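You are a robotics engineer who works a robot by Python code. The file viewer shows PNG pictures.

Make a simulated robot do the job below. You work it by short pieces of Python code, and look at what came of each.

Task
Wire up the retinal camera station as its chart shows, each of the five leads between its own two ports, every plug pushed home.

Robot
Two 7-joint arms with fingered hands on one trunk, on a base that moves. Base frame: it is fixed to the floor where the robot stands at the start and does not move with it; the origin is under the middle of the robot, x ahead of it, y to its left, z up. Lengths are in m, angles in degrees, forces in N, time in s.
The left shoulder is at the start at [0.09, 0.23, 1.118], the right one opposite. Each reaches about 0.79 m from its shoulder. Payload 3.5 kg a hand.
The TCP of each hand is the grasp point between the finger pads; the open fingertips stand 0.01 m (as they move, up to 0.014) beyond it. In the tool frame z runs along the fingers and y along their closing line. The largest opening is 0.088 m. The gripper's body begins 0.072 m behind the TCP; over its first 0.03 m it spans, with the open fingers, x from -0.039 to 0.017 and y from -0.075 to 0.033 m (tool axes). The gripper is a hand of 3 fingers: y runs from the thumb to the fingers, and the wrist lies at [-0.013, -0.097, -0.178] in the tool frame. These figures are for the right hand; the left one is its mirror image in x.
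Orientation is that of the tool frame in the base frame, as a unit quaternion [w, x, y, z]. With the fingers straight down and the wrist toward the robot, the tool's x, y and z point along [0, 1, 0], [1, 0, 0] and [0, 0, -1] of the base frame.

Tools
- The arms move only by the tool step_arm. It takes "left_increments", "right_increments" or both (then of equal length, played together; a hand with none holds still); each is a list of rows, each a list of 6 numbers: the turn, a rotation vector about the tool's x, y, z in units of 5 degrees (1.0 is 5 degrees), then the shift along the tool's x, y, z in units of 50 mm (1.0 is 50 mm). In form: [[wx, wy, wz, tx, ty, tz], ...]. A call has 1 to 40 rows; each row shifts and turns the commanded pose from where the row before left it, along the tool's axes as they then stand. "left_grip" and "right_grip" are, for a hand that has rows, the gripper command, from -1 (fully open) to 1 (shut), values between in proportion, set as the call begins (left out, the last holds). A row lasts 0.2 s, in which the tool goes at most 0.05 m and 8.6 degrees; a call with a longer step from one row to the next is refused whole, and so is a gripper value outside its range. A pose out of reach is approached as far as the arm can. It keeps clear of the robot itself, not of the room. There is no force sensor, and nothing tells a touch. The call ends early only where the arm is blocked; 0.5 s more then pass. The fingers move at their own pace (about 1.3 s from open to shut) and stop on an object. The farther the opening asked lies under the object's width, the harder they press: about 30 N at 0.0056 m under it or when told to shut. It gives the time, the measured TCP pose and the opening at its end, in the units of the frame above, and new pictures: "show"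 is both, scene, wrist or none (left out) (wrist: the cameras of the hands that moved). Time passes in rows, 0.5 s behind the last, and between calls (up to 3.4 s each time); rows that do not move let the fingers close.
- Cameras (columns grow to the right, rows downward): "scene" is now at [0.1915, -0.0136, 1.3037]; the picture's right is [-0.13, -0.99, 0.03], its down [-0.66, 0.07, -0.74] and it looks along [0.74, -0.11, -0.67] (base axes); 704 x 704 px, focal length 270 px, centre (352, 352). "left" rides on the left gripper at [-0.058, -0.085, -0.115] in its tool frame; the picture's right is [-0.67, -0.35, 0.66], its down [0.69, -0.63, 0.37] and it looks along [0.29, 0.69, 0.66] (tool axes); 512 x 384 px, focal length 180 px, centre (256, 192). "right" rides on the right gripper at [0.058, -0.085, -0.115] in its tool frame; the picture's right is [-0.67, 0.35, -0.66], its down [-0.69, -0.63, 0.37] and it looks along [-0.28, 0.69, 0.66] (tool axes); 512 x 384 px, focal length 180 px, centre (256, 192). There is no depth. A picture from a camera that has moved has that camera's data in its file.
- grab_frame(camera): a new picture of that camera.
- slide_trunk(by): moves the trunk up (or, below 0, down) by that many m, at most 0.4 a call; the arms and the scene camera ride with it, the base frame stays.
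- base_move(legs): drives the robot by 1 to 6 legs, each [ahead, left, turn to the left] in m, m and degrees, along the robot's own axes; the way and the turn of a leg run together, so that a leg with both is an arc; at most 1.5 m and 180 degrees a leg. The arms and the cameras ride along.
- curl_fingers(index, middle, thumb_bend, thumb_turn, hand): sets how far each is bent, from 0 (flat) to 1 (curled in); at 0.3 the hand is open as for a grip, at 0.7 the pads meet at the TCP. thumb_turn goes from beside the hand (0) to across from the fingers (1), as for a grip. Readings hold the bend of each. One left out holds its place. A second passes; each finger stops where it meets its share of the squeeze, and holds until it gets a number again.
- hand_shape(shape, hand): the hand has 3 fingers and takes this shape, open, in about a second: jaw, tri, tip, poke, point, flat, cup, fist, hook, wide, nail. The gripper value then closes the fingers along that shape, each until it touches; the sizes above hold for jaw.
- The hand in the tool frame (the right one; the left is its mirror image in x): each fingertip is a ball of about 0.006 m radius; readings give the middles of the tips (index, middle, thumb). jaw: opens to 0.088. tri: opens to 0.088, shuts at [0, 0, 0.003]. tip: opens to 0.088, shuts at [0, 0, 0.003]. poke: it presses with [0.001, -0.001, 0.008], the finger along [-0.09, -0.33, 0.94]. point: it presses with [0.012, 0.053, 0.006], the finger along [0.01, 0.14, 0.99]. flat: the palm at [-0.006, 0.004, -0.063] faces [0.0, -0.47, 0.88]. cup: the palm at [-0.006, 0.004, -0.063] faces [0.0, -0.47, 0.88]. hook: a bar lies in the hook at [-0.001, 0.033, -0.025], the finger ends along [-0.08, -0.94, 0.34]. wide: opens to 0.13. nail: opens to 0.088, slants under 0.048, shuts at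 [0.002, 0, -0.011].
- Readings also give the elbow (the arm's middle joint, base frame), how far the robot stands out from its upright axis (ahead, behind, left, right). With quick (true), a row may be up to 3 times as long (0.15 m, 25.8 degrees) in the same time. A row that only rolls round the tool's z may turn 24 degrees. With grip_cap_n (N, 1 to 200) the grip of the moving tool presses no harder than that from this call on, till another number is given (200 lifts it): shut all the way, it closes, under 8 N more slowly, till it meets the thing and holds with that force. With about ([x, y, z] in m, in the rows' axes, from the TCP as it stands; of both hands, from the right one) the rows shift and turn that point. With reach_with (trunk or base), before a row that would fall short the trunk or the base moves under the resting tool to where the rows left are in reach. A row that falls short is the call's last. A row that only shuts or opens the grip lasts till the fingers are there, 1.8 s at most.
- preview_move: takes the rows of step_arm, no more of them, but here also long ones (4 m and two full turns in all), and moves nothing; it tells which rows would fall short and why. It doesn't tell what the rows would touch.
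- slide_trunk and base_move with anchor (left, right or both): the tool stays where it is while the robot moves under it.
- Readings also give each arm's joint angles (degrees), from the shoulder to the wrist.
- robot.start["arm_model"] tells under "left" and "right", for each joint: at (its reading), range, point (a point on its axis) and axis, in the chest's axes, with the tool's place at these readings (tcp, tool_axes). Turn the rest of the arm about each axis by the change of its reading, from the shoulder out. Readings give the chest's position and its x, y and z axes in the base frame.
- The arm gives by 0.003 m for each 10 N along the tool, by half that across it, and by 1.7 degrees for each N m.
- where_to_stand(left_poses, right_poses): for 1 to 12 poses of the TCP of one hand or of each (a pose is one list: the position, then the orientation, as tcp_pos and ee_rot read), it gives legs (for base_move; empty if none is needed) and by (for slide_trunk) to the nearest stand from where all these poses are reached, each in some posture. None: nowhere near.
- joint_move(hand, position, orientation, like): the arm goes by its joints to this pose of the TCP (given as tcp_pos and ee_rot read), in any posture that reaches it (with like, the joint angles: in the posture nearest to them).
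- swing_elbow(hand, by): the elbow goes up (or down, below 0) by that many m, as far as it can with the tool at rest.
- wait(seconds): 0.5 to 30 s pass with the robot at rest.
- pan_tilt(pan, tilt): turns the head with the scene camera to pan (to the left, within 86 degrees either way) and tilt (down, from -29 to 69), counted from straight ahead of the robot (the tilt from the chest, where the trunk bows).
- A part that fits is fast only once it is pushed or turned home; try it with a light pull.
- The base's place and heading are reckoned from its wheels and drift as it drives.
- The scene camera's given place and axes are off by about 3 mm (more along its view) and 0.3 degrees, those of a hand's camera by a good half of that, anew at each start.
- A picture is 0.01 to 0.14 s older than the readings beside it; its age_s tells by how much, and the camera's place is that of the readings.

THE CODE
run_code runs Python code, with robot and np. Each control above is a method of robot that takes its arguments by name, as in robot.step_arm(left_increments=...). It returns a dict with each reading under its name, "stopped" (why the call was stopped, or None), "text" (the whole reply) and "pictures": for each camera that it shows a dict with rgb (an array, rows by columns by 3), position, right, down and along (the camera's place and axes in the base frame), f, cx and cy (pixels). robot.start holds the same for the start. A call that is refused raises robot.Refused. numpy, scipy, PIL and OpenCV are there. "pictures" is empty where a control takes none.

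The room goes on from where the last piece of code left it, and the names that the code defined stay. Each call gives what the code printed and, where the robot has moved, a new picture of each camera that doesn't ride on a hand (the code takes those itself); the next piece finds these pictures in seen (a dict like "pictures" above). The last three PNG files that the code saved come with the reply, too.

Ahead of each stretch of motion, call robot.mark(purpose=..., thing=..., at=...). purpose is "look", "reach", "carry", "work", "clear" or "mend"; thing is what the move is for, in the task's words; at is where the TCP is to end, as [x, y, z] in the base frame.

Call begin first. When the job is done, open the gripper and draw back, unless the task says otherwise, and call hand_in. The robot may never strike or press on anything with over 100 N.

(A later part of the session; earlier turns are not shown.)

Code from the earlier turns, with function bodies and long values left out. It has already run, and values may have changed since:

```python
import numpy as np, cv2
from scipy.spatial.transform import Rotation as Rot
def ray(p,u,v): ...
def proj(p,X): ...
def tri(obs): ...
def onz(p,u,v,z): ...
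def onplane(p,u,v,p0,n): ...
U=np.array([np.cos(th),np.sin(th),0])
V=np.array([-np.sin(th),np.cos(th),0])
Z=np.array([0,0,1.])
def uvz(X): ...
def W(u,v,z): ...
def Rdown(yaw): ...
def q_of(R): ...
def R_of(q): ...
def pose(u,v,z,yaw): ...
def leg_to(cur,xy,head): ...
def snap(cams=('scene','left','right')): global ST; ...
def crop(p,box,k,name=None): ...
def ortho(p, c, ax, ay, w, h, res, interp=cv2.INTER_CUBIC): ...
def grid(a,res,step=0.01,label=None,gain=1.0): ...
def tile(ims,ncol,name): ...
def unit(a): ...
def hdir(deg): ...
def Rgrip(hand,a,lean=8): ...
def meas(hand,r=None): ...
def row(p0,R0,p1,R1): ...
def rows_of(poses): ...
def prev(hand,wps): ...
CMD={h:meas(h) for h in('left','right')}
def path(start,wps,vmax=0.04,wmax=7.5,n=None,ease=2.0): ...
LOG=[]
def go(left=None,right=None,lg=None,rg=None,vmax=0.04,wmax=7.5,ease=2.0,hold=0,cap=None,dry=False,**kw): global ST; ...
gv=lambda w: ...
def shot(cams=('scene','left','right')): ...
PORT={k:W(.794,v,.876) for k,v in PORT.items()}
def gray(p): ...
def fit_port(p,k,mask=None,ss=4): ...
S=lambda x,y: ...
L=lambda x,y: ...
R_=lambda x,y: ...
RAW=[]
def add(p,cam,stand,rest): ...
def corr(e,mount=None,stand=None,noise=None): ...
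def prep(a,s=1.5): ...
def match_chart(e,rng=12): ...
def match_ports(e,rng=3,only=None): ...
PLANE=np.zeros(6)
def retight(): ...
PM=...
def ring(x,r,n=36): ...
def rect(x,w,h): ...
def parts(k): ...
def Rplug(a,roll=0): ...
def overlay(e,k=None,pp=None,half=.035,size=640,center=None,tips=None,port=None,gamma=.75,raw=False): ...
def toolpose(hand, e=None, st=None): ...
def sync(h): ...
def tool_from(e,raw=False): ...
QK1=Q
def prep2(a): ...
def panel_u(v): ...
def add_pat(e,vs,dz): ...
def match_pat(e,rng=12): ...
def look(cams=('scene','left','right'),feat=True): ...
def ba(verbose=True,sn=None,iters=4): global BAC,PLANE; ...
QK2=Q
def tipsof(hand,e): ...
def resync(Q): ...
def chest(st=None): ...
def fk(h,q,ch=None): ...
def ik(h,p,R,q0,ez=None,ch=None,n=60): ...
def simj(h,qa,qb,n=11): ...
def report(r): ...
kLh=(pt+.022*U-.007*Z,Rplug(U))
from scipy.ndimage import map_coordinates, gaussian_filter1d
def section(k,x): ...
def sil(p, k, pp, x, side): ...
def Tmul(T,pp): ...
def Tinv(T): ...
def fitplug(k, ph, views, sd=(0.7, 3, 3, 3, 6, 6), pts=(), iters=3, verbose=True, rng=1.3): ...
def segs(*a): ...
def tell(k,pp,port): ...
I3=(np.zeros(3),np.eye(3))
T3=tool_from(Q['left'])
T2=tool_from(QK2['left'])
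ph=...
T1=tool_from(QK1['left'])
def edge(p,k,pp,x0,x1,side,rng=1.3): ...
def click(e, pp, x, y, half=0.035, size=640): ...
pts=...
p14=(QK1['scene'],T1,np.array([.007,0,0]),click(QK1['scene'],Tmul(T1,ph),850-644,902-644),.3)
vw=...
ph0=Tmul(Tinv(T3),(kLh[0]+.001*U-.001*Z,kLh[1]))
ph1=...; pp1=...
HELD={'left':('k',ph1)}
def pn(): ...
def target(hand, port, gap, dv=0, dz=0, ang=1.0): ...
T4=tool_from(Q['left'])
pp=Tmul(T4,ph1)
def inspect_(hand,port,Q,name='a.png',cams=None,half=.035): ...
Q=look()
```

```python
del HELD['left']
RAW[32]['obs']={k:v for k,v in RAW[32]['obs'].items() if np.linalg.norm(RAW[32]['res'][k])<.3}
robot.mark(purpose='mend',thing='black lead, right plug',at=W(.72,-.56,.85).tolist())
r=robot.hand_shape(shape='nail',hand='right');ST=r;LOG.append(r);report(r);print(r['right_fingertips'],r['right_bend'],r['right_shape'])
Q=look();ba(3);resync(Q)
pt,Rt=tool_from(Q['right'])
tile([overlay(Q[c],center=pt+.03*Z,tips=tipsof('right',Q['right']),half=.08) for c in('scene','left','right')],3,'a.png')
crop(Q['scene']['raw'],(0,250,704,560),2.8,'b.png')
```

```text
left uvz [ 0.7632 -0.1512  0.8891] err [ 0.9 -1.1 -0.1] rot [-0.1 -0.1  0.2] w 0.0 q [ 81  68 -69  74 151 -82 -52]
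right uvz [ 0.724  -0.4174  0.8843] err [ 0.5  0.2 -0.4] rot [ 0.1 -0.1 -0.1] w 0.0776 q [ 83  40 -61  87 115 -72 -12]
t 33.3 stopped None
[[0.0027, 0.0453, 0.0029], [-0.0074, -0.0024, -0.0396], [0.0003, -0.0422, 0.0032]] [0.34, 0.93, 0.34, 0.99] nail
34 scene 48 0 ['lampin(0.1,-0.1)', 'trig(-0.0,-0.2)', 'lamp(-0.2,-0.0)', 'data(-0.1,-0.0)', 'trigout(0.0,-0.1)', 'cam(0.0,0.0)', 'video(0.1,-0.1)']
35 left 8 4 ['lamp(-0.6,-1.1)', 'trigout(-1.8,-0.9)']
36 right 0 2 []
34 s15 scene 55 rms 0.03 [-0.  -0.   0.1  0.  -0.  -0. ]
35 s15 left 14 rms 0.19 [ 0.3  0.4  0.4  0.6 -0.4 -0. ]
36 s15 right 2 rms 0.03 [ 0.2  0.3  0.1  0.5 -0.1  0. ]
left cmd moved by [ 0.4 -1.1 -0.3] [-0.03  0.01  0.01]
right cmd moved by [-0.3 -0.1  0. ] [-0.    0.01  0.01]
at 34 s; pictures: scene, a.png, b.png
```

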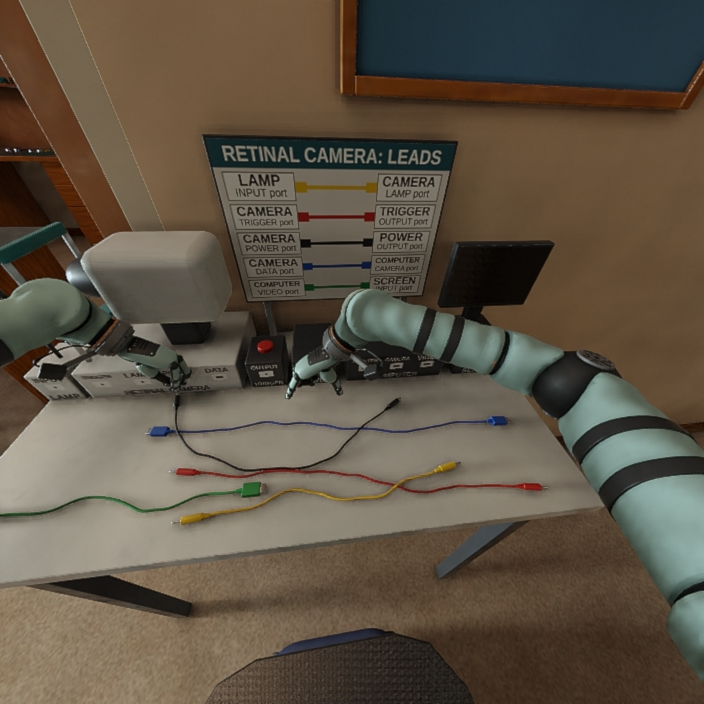

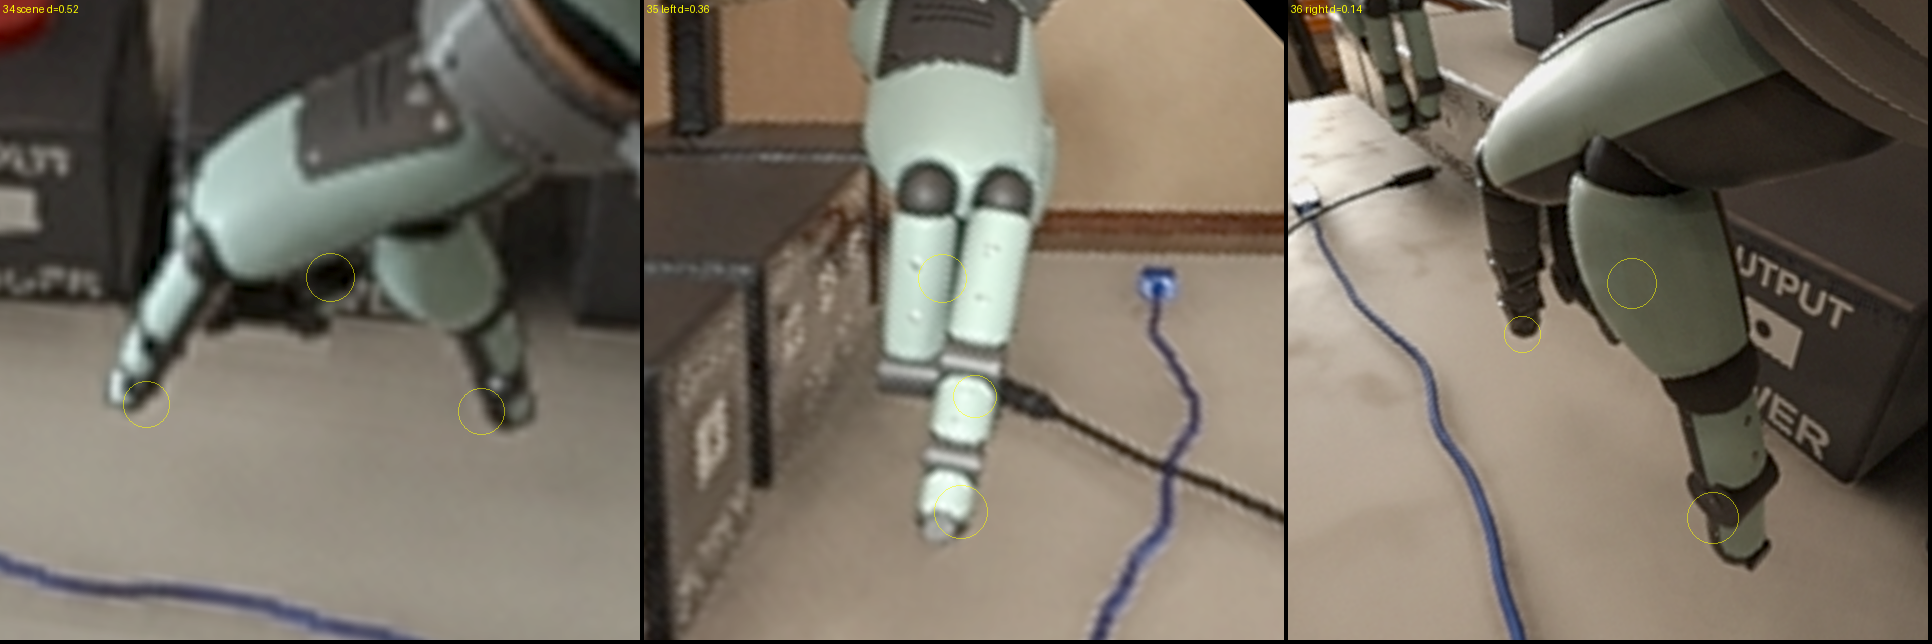

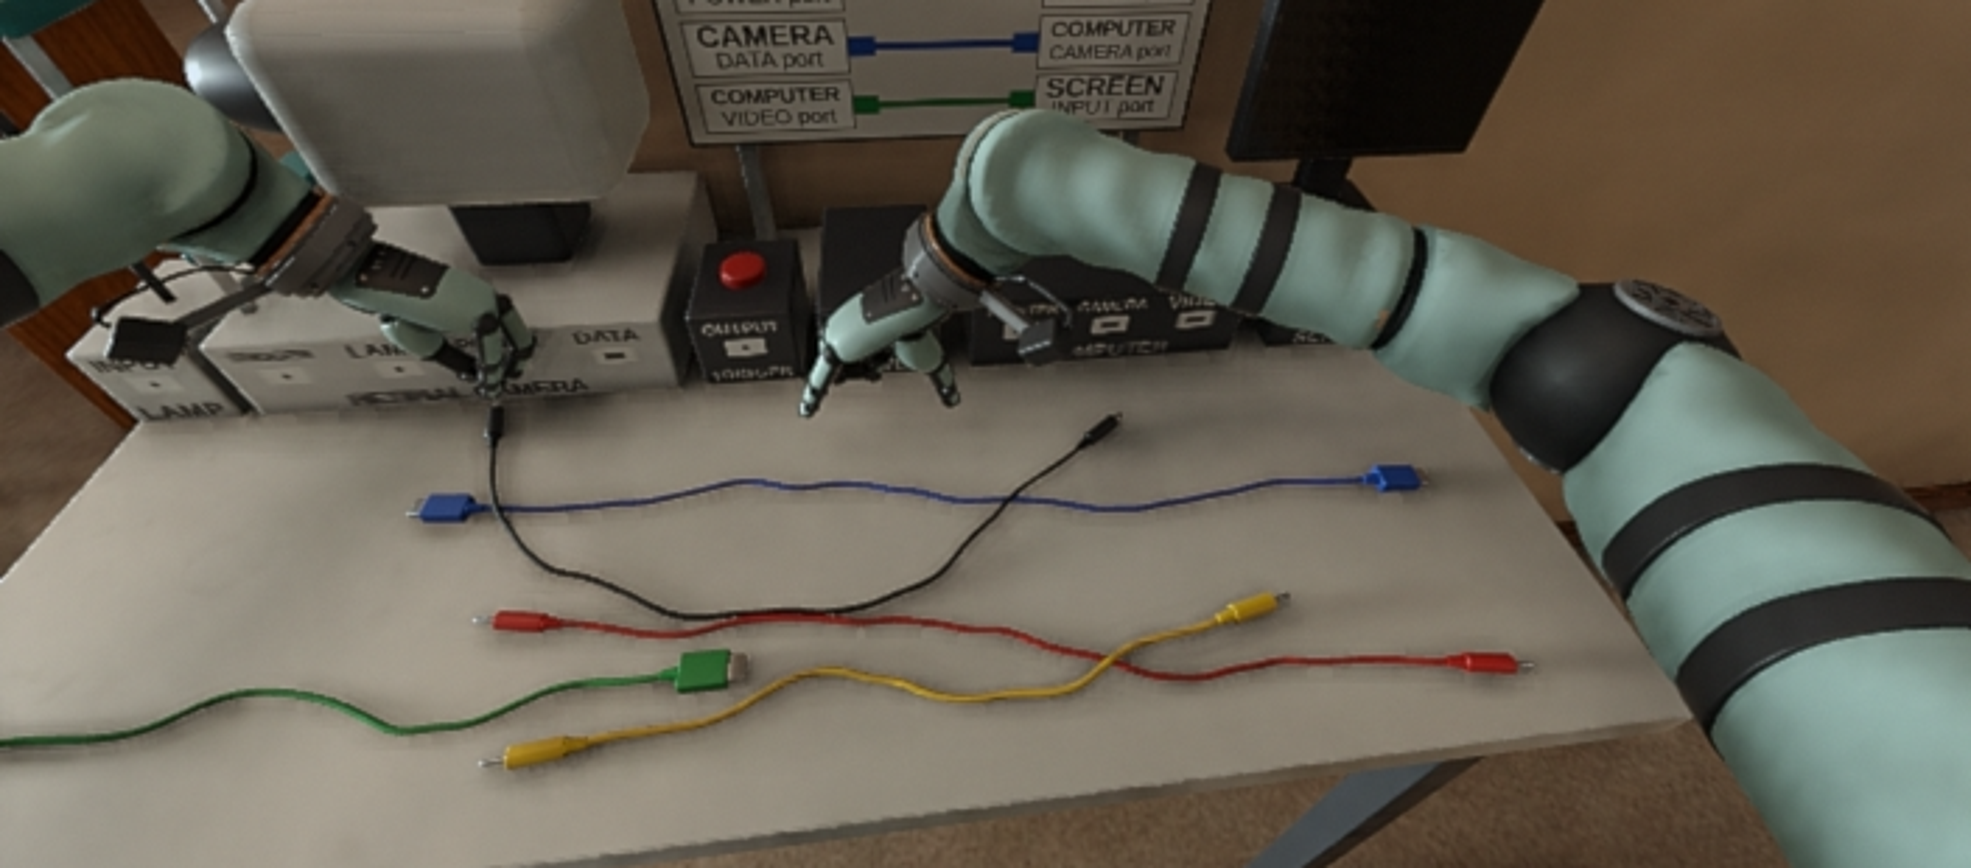

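```python
print({k:v.round(2) for k,v in RAW[35]['res'].items()})
ZT=.840
BODY=segs((-24,-17,'b'),(-16,-9,'b'),(-8,-2,'b'));SR=segs((-36,-33,'b'),(-32,-29,'b'))
def guess(e,front,rear,k):
    m=PM[k];z=ZT+(m['r'] if m['kind']=='cyl' else m['h']/2);p=corr(e)
    a=onz(p,*front,z);b=onz(p,*rear,z);d=unit(a-b);return ((a+b)/2+d*m['L']/2,Rplug(d))
def say(pp):
    a=uvz(pp[1][:,0]);print('front',uvz(pp[0]).round(4),'heading %.1f pitch %.1f roll %.1f'%(np.degrees(np.arctan2(a[1],a[0])),np.degrees(np.arcsin(a[2])),np.degrees(np.arcsin(pp[1][2,1]))))
sc=lambda x,y:(x/2.8,250+y/2.8)
kR=guess(Q['scene'],sc(1116,421),sc(1091,438),'k');kL=guess(Q['scene'],sc(498,409),sc(493,436),'k')
kR=fitplug('k',kR,[(Q['scene'],I3,BODY+SR),(RAW[31],I3,BODY+SR),(RAW[29],I3,BODY+SR)],sd=(.5,2,.5,1,1,6),verbose=False);say(kR)
kL=fitplug('k',kL,[(Q['scene'],I3,BODY+SR),(Q['left'],I3,BODY+SR),(RAW[33],I3,BODY+SR)],sd=(.5,2,1,1,2,6),rng=2,verbose=False);say(kL)
tile([overlay(e,'k',kR,size=500) for e in(Q['scene'],RAW[29],RAW[31])]+[overlay(e,'k',kL,size=500) for e in(Q['scene'],Q['left'],RAW[33])],3,'a.png')
```

```text
{('c', 3, 4): array([-0.63,  0.75]), ('c', 3, 5): array([ 0.01, -0.01]), ('c', 4, 3): array([ 0.02, -0.01]), ('c', 4, 4): array([-0.03, -0.01]), ('c', 4, 5): array([ 0.  , -0.02]), ('c', 5, 3): array([ 0.01, -0.01]), ('c', 5, 4): array([-0.01,  0.  ]), ('c', 5, 5): array([0.02, 0.04]), 't-0.085_21': array([-0.01,  0.  ]), 't-0.085_-29': array([0.01, 0.01]), 't-0.110_-29': array([-0.  , -0.03]), 't-0.135_-29': array([0.02, 0.  ]), 'lamp': array([-0.02,  0.01]), 'trigout': array([0.01, 0.  ])}
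front [ 0.723  -0.5919  0.8453] heading -55.4 pitch -0.2 roll 0.0
front [ 0.7776 -0.1321  0.8445] heading 16.4 pitch -2.9 roll 0.1
at 34 s; pictures: a.png
```

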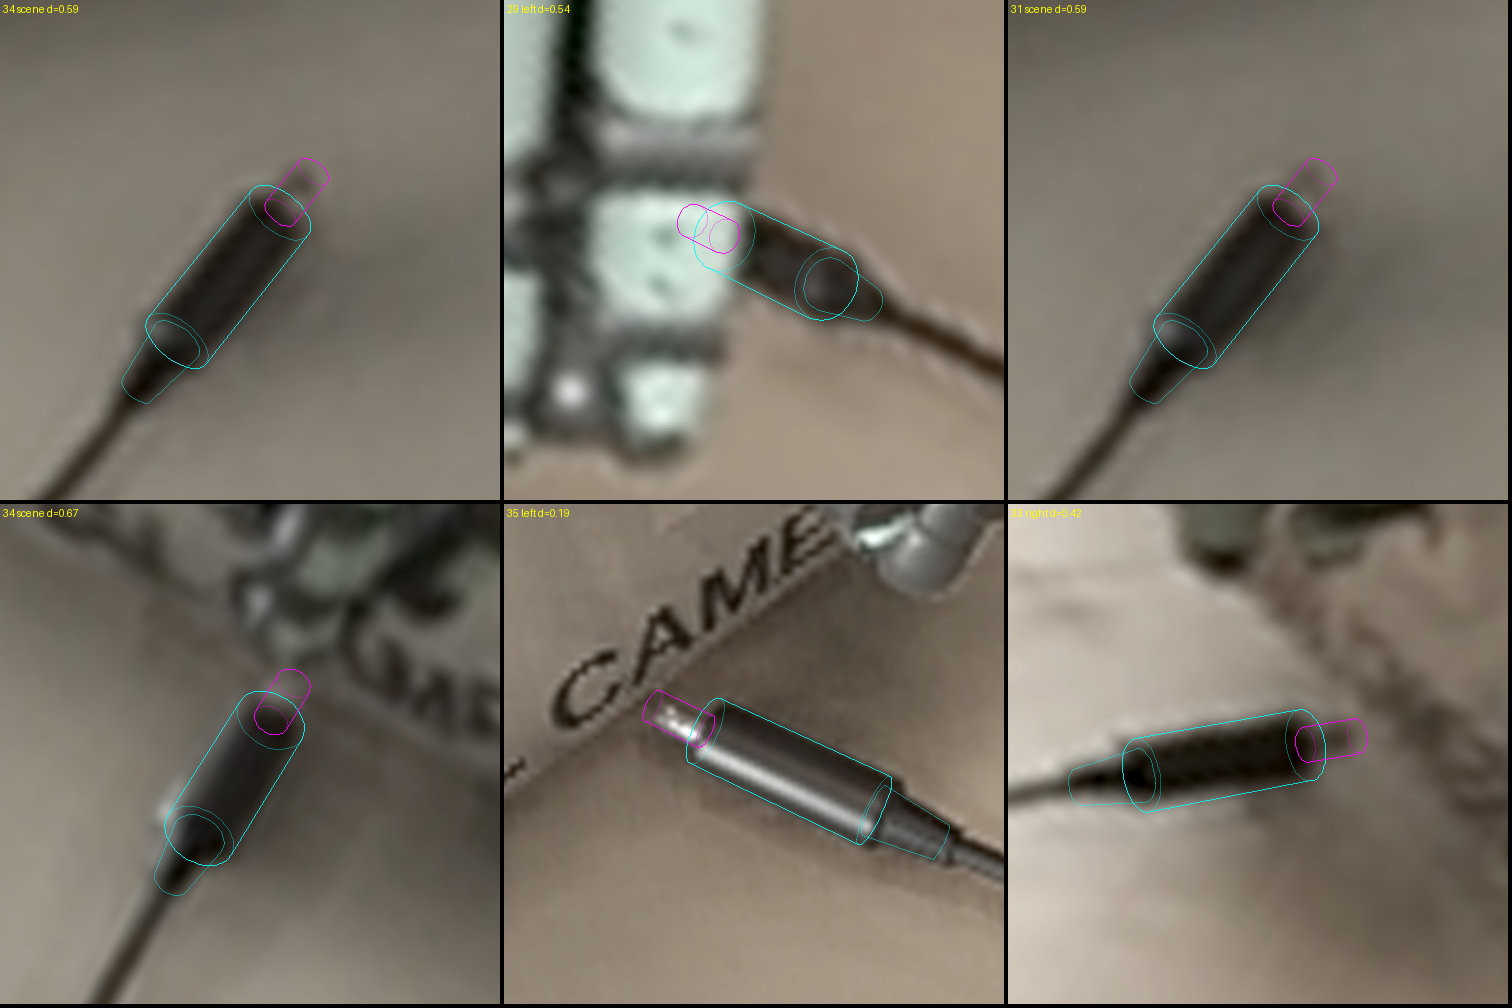

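```python
_ba=ba
def ba(v=0):
    _ba(False,iters=3)
    for e in RAW:
        if 'res' in e: e['obs']={k:o for k,o in e['obs'].items() if k not in e['res'] or np.linalg.norm(e['res'][k])<.35}
    _ba(v,iters=1)
LEAN=8
aK=unit(kR[1][:,0]*[1,1,0]);tR=Rgrip('right',aK,LEAN);pg=kR[0]-.016*aK;pg[2]=.875
robot.mark(purpose='reach',thing='black lead, right plug',at=[pg[0],pg[1],.84])
r=go(right=[(W(.715,-.50,.895),Rgrip('right',hdir(-28),6)),(pg,tR)],rg=gv(.02),vmax=.03);print(r['right_fingertips'],r['right_bend'])
Q=look();ba(3);resync(Q)
pt,Rt=tool_from(Q['right'])
tile([overlay(Q[c],'k',kR,center=pt-.005*Z,tips=tipsof('right',Q['right']),half=.045,raw=rw) for rw in(False,True) for c in('scene','left','right')],3,'a.png')
```

```text
left uvz [ 0.7635 -0.1514  0.8892] err [ 0.7 -0.1  0.3] rot [-0.1 -0.1  0.2] w 0.0 q [ 81  68 -69  74 151 -82 -52]
right uvz [ 0.7135 -0.58    0.8752] err [-0.4 -1.3  0.2] rot [ 0.1 -0.2 -0. ] w 0.0202 q [ 75  68 -65 119  74 -71  59]
t 36.8 stopped None
[[0.0016, 0.0168, -0.0115], [-0.0074, -0.0024, -0.0396], [0.0023, -0.0168, -0.0111]] [0.71, 0.93, 0.5, 1.0]
37 scene 48 0 ['lampin(0.0,-0.1)', 'trig(-0.1,-0.1)', 'lamp(0.1,0.0)', 'data(0.1,0.0)', 'trigout(0.0,-0.1)', 'powout(-0.1,-0.1)', 'printer(0.0,0.0)']
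38 left 8 4 ['lamp(-0.5,-1.0)', 'trigout(-1.5,-0.8)']
39 right 9 9 ['trigout(-0.7,0.9)', 'powout(-0.5,0.9)', 'video(-0.5,1.1)']
37 s16 scene 55 rms 0.03 [-0.   0.   0.  -0.1  0.  -0.1]
38 s16 left 13 rms 0.01 [ 0.2  0.3  0.4  0.6 -0.5  0. ]
39 s16 right 21 rms 0.04 [-0.2  0.2 -1.1  0.9 -1.3  0.7]
left cmd moved by [ 0.2 -0.4  0.2] [ 0.03 -0.01  0.  ]
right cmd moved by [ 1.1 -0.5  0.3] [ 0.17 -0.07  0.22]
at 42 s; pictures: scene, a.png
```

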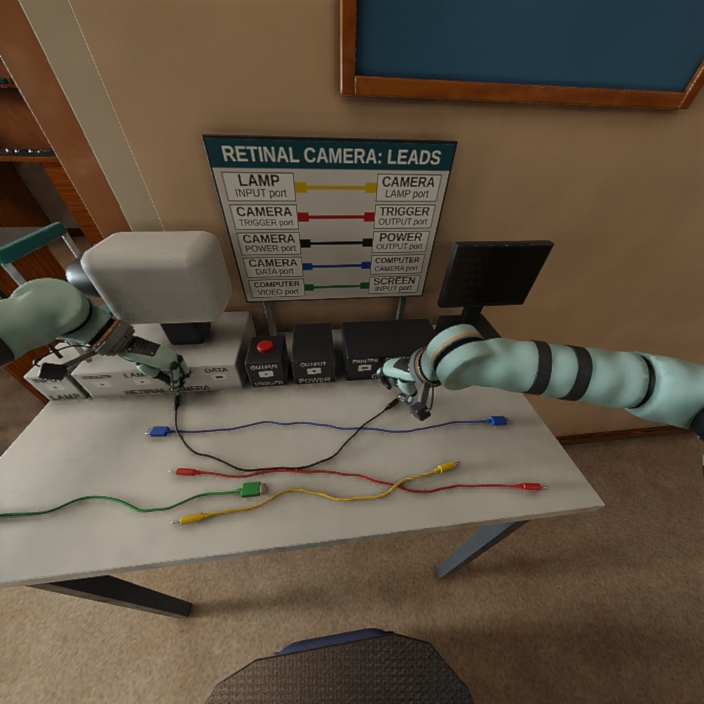

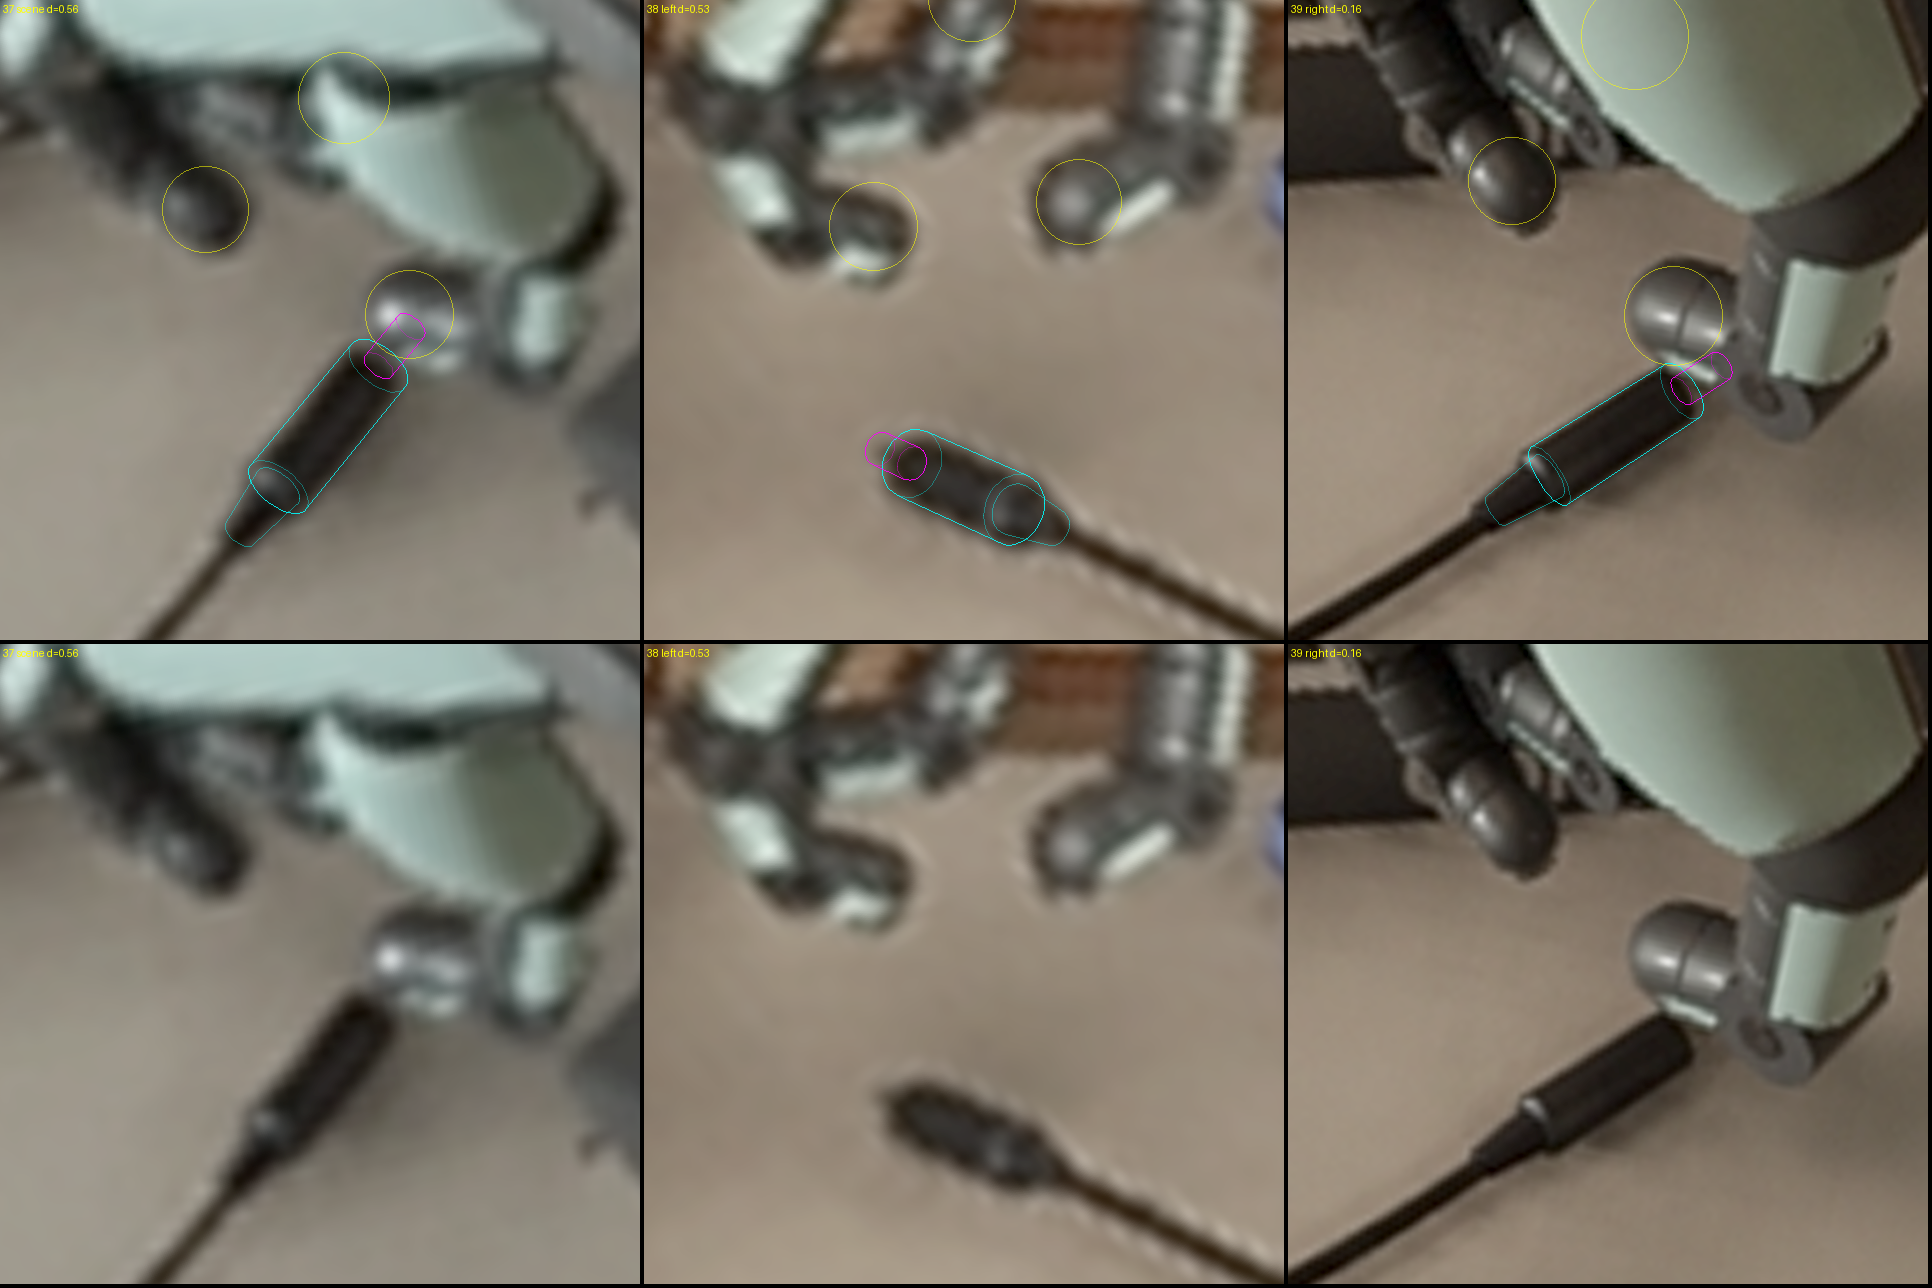

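```python
kR=fitplug('k',kR,[(Q['scene'],I3,BODY+SR),(Q['right'],I3,BODY[:4]+SR),(Q['left'],I3,BODY+SR)],sd=(.3,2,.5,1,1,6),verbose=False);say(kR)
kR=(kR[0]-.0007*kR[1][:,0],kR[1])
LEAN=15
def nailpose(hand,pp,back=.0185,zc=ZT+.0055,lean=None):
    a=unit(pp[1][:,0]*[1,1,0]);R=Rgrip(hand,a,LEAN if lean is None else lean);c=pp[0]-back*a;c[2]=zc
    return c-R@np.array([.002 if hand=='right' else -.002,0,-.0113]),R
g=nailpose('right',kR)
r=go(right=[(g[0]+.015*Z,g[1]),g],vmax=.01,wmax=3);print(r['right_fingertips'],r['right_bend'])
Q=look();ba(3)
pt,Rt=tool_from(Q['right']);print('dev',uvz(pt-g[0])*1e3,uvz(tipsof('right',Q['right'])))
tile([overlay(Q[c],'k',kR,tips=tipsof('right',Q['right']),half=.035) for c in('scene','left','right')],3,'a.png')
```

```text
front [ 0.7233 -0.5916  0.8451] heading -54.8 pitch -0.2 roll -0.0
left uvz [ 0.7633 -0.1514  0.8892] err [0.3 0.2 0.2] rot [-0.1 -0.1  0.2] w 0.0 q [ 81  68 -69  74 151 -82 -52]
right uvz [ 0.7139 -0.5789  0.836 ] err [-1.2  1.   0.9] rot [-0.1 -0.1 -0.4] w 0.0207 q [ 72  64 -68 120  62 -76  64]
t 45.6 stopped None
[[0.0016, 0.0168, -0.0115], [-0.0074, -0.0024, -0.0396], [0.0022, -0.0165, -0.0119]] [0.71, 0.93, 0.5, 1.0]
40 scene 48 0 ['lampin(0.3,-0.1)', 'trig(0.1,-0.2)', 'lamp(-0.1,-0.0)', 'data(0.1,-0.1)', 'trigout(-0.0,-0.1)', 'powout(-0.1,-0.1)', 'printer(-0.0,-0.0)', 'cam(-0.0,-0.0)', 'screen(-0.1,-0.2)']
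41 left 9 4 ['lamp(-0.4,-0.8)', 'trigout(-1.4,-0.7)']
42 right 7 5 ['powout(-0.4,0.1)', 'video(0.3,0.2)']
40 s17 scene 57 rms 0.02 [ 0.   0.1  0.  -0.1 -0.1 -0.1]
41 s17 left 14 rms 0.02 [ 0.2  0.3  0.3  0.4 -0.4  0. ]
42 s17 right 14 rms 0.03 [-0.4 -0.1 -0.   0.1 -0.   0.3]
dev [-1.1043  0.6958  1.4157] [[ 0.7251 -0.5659  0.8472]
 [ 0.7102 -0.578   0.8767]
 [ 0.6974 -0.5844  0.8474]]
at 46 s; pictures: scene, a.png
```

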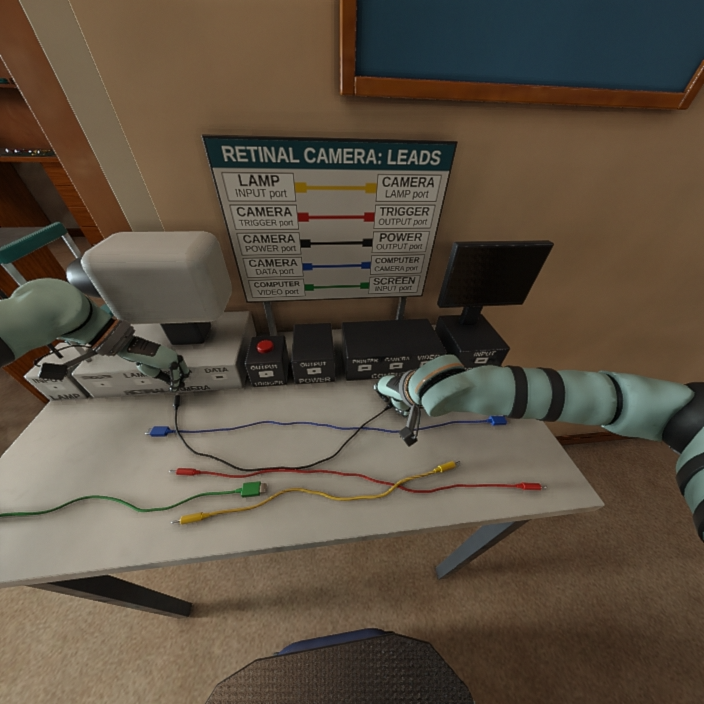

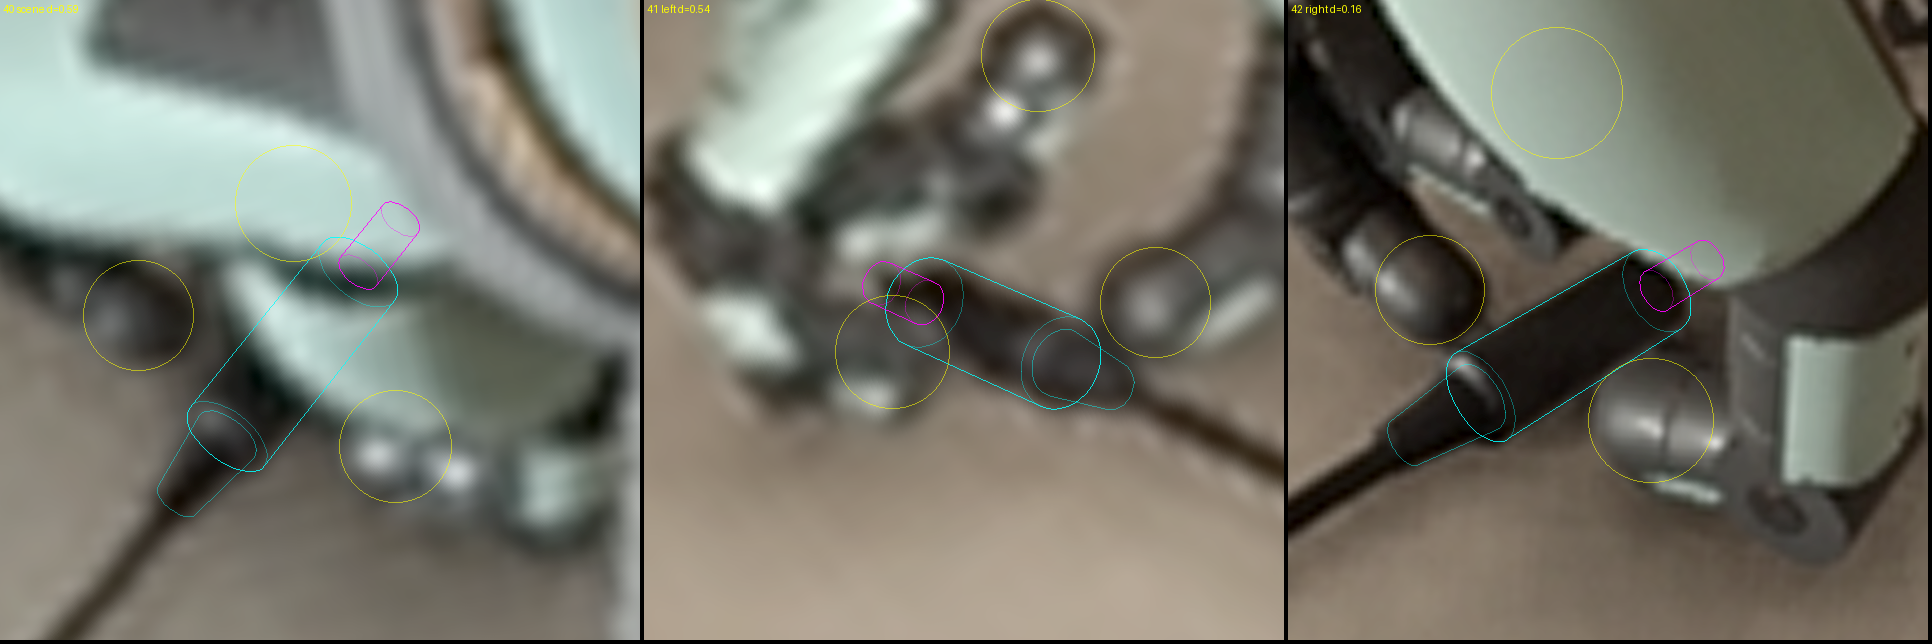

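```python
r=go(right=[CMD['right']],rg=1.0,cap=5,ease=0,hold=5);print(r['right_fingertips'],r['right_bend'])
Q=look();ba(3)
pt,Rt=tool_from(Q['right']);print('dev',uvz(pt-g[0])*1e3,uvz(tipsof('right',Q['right'])))
tile([overlay(Q[c],'k',kR,tips=tipsof('right',Q['right']),half=.035) for c in('scene','left','right')],3,'a.png')
```

```text
left uvz [ 0.7633 -0.1511  0.8892] err [0.4 0.5 0.2] rot [-0.1 -0.1  0.2] w 0.0 q [ 81  68 -69  74 151 -82 -52]
right uvz [ 0.7142 -0.5787  0.8355] err [-0.9  1.2  0.4] rot [-0.  -0.2 -0.4] w 0.009 q [ 72  64 -68 120  62 -75  64]
t 47.7 stopped None
[[0.0034, 0.0089, -0.012], [-0.0069, -0.0027, -0.0462], [0.0014, -0.0123, -0.012]] [0.75, 0.98, 0.5, 1.0]
43 scene 48 0 ['lampin(0.2,0.2)', 'trig(0.1,0.1)', 'lamp(-0.2,0.1)', 'data(-0.1,0.0)', 'trigout(-0.0,0.1)', 'powout(-0.2,0.0)', 'printer(-0.1,0.1)', 'cam(-0.0,0.1)', 'screen(-0.0,-0.1)']
44 left 9 4 ['lamp(-0.4,-0.7)', 'trigout(-1.2,-0.6)']
45 right 6 5 ['powout(-0.8,-0.5)', 'video(0.3,-0.3)']
43 s18 scene 57 rms 0.03 [-0.1  0.1 -0.  -0.1 -0.1 -0.1]
44 s18 left 14 rms 0.02 [ 0.2  0.3  0.3  0.4 -0.3  0.1]
45 s18 right 13 rms 0.02 [-0.8 -0.   0.6  0.6 -0.1  0.1]
dev [-0.8955  1.251   0.6613] [[ 0.7178 -0.5683  0.8465]
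 [ 0.7089 -0.5758  0.8822]
 [ 0.7015 -0.582   0.847 ]]
at 53 s; pictures: scene, a.png
```

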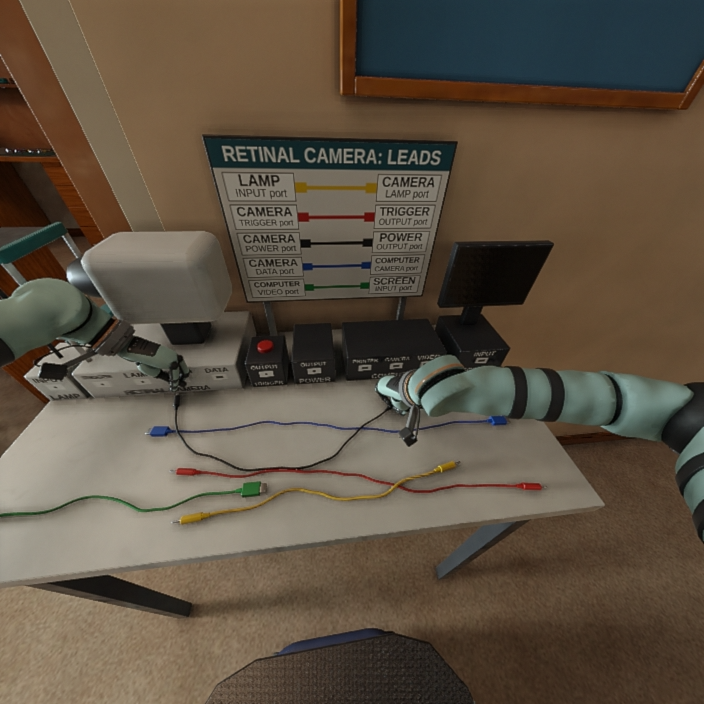

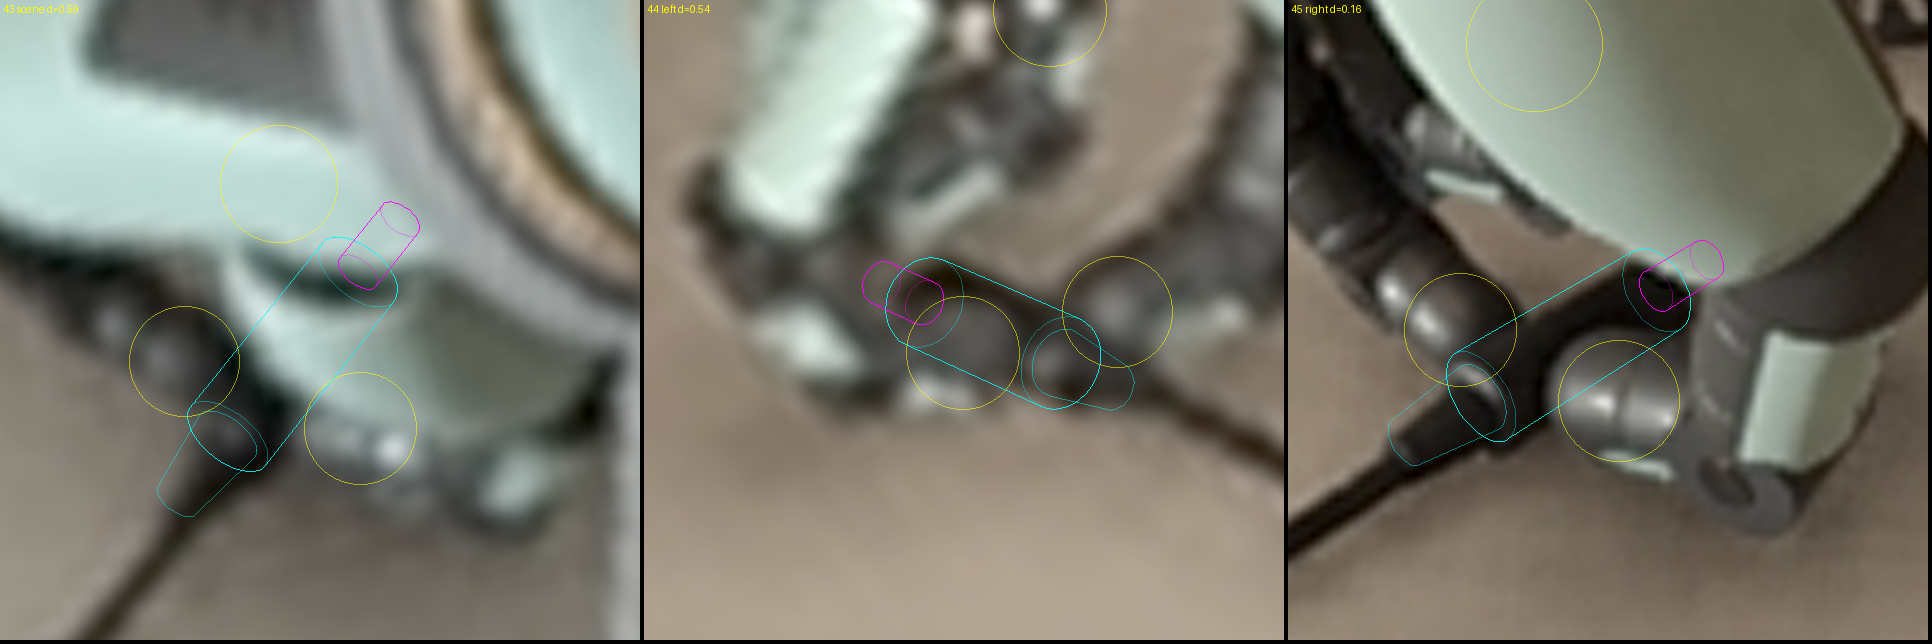

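```python
r=go(right=[CMD['right']],rg=1.0,cap=15,ease=0,hold=2);print(r['right_fingertips'],r['right_bend'])
Q=look(('right',));ba(1)
pt,Rt=tool_from(Q['right']);print('dev',uvz(pt-g[0])*1e3,uvz(tipsof('right',Q['right'])))
ims=[overlay(Q['right'],'k',kR,tips=tipsof('right',Q['right']),half=.035)]
if r['right_grip_width']>.006:
    robot.mark(purpose='carry',thing='black lead, right plug',at=(PORT['powout']-.02*U).tolist())
    r=go(right=[(g[0]+.03*Z,g[1])],vmax=.008,ease=1);print(r['right_fingertips'],r['right_bend'])
    Q=look();ba(3);resync(Q)
    T=tool_from(Q['right']);phR=Tmul(Tinv((pt,Rt)),kR)
    ims+=[overlay(Q[c],'k',Tmul(T,phR),tips=tipsof('right',Q['right']),half=.035) for c in('right','left','scene')]
tile(ims,2,'a.png')
```

```text
left uvz [ 0.7633 -0.1515  0.8893] err [0.3 0.1 0.3] rot [-0.1 -0.1  0.2] w 0.0 q [ 81  68 -69  74 151 -82 -52]
right uvz [ 0.7134 -0.5798  0.8372] err [-1.6  0.1  2.1] rot [ 0.1 -0.3 -0.5] w 0.0065 q [ 72  64 -68 120  62 -75  64]
t 55.7 stopped None
[[0.0047, 0.0074, -0.0109], [-0.0071, -0.0026, -0.0488], [0.0012, -0.0098, -0.0119]] [0.75, 1.0, 0.5, 1.0]
46 right 6 5 ['powout(-1.5,0.2)', 'video(0.0,0.3)']
46 s19 right 13 rms 0.02 [-1.   0.2  0.3  0.2  1.1  0.6]
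dev [-0.2289  0.5055  1.5645] [[ 0.7167 -0.5691  0.846 ]
 [ 0.7093 -0.5762  0.8856]
 [ 0.7043 -0.5815  0.8478]]
left uvz [ 0.7635 -0.1515  0.8893] err [0.5 0.2 0.3] rot [-0.1 -0.1  0.2] w 0.0 q [ 81  68 -69  74 151 -82 -52]
right uvz [ 0.7135 -0.5798  0.8639] err [-1.5  0.1 -1.2] rot [-0.2 -0.1 -0.5] w 0.005 q [ 75  65 -67 122  68 -78  64]
t 58.2 stopped None
[[0.0016, 0.0072, -0.0115], [-0.0071, -0.0026, -0.0488], [0.0032, -0.0113, -0.011]] [0.75, 1.0, 0.5, 1.0]
47 scene 48 0 ['lampin(0.1,-0.0)', 'trig(0.0,-0.1)', 'lamp(0.1,0.0)', 'data(0.1,0.0)', 'trigout(0.0,-0.1)', 'powout(-0.1,-0.1)', 'printer(0.0,0.0)']
48 left 8 4 ['lamp(-0.3,-0.8)', 'trigout(-1.0,-0.6)']
49 right 9 7 ['powout(0.9,0.5)', 'video(-0.2,0.3)']
47 s20 scene 55 rms 0.02 [ 0.  -0.   0.  -0.1  0.  -0.1]
48 s20 left 13 rms 0.01 [ 0.2  0.2  0.3  0.5 -0.3  0. ]
49 s20 right 18 rms 0.02 [ 0.8  0.2 -0.6 -1.4  0.2 -0.7]
left cmd moved by [-0.1 -0.  -0. ] [-0.01  0.01 -0.  ]
right cmd moved by [-1.   0.8 -0.5] [-0.1   0.02 -0.27]
at 63 s; pictures: scene, a.png
```

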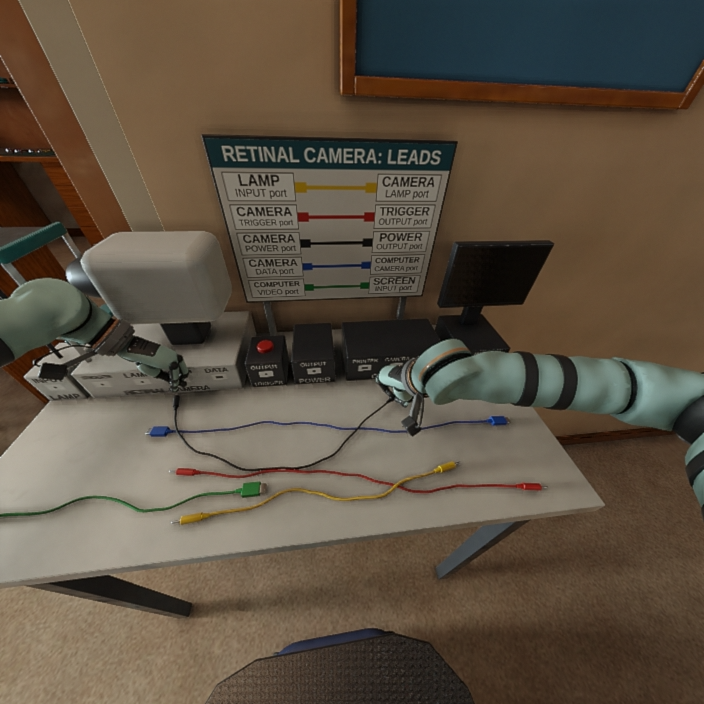

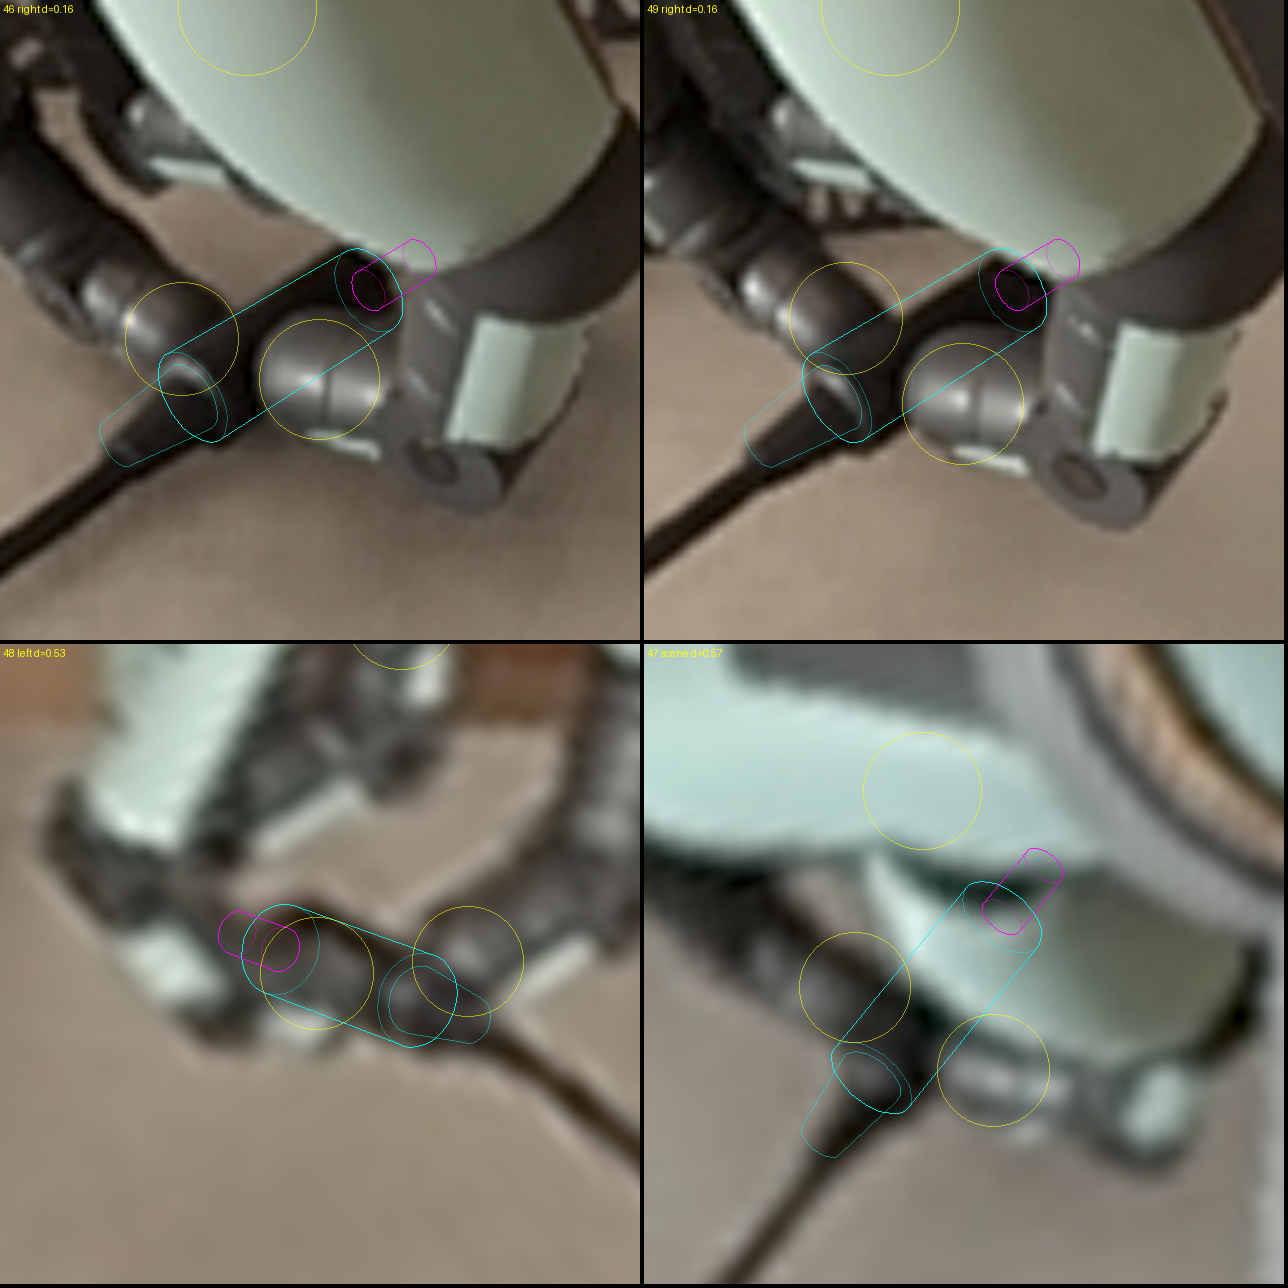

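```python
T=tool_from(Q['right'])
phR=fitplug('k',phR,[(Q['right'],T,segs((-36,-33,'b'),(-32,-29,'v'),(-26,-22,'v'),(-13,-9,'^'),(-9,-5,'^'))),(Q['scene'],T,segs((-36,-31,'b'),(-43,-38,'b')))],sd=(.3,2,1,1,3,5),rng=2)
HELD['right']=('k',phR);print(phR[0]);say(Tmul(T,phR));QR0=Q
def carry_target(hand,port,gap,dz=0):
    # level turn to face the port, then the small fit
    k,ph=HELD[hand];keep=CMD[hand];a=keep[1]@ph[1][:,0];n=pn()
    Ry=Rot.from_rotvec([0,0,np.arctan2(n[1],n[0])-np.arctan2(a[1],a[0])]).as_matrix()
    CMD[hand]=(keep[0],Ry@keep[1]);t=target(hand,port,gap,dz=dz);CMD[hand]=keep;return t
def mid(a,b,t,d=0): return (a[0]*(1-t)+b[0]*t+d,a[1]@Rot.from_rotvec(t*Rot.from_matrix(a[1].T@b[1]).as_rotvec()).as_matrix())
t=carry_target('right','powout',.028)
r=go(right=[mid(CMD['right'],t,.55,-.015*U+.004*Z),t],vmax=.022,wmax=6)
Q=look();ba(3);pp=inspect_('right','powout',Q,cams=['left','right','scene']);resync(Q)
```

```text
change [-0.02 -0.84 -0.21  0.01 -1.3   1.3 ] +- [0.3  0.82 0.81 1.   1.43 1.33] tip sd [1.   0.99]
49:-34^0.30 49:-34v0.06 49:-30v0.21 49:-24v0.10 49:-11^0.03 49:-7^0.04 47:-34^-0.02 47:-34v-0.11 47:-40^0.16 47:-40v0.13
[-0.0158 -0.0008 -0.0043]
front [ 0.7215 -0.5911  0.8729] heading -53.4 pitch 1.1 roll -0.2
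left uvz [ 0.7635 -0.1511  0.8891] err [0.7 0.6 0.1] rot [-0.1 -0.1  0.2] w 0.0 q [ 81  68 -69  74 151 -82 -52]
right uvz [ 0.7456 -0.4175  0.8739] err [-0.7 -0.4 -0.1] rot [-0.2 -0.1 -0.1] w 0.0049 q [ 84  42 -67  91 101 -60 -12]
t 68.8 stopped None
50 scene 47 0 ['lampin(0.1,-0.1)', 'trig(-0.0,-0.1)', 'lamp(-0.0,-0.0)', 'data(-0.1,-0.1)', 'trigout(-0.1,0.1)', 'cam(-0.0,-0.1)']
51 left 8 4 ['lamp(-0.3,-0.6)', 'trigout(-0.7,-0.5)']
52 right 0 0 ['data(-1.7,1.1)']
50 s21 scene 53 rms 0.03 [-0.   0.   0.   0.  -0.1 -0. ]
51 s21 left 14 rms 0.02 [ 0.2  0.2  0.3  0.2 -0.  -0. ]
52 s21 right 1 rms 0.02 [-0.4  0.  -0.3 -0.4  0.3  0.5]
tip-port mm [-19.26  -1.13  -0.77] yaw -0.0 pitch 0.1 roll -0.4
gap 28.25 tool - cmd [-0.25 -1.21 -0.68] [-0.18 -0.11  0.12] [[0.0016, 0.0072, -0.0115], [-0.0071, -0.0026, -0.0488], [0.0013, -0.0121, -0.0118]]
left cmd moved by [ 0.   0.4 -0.2] [-0.04  0.02 -0.01]
right cmd moved by [-0.2 -1.2 -0.7] [-0.18 -0.11  0.12]
at 74 s; pictures: scene, a.png
```

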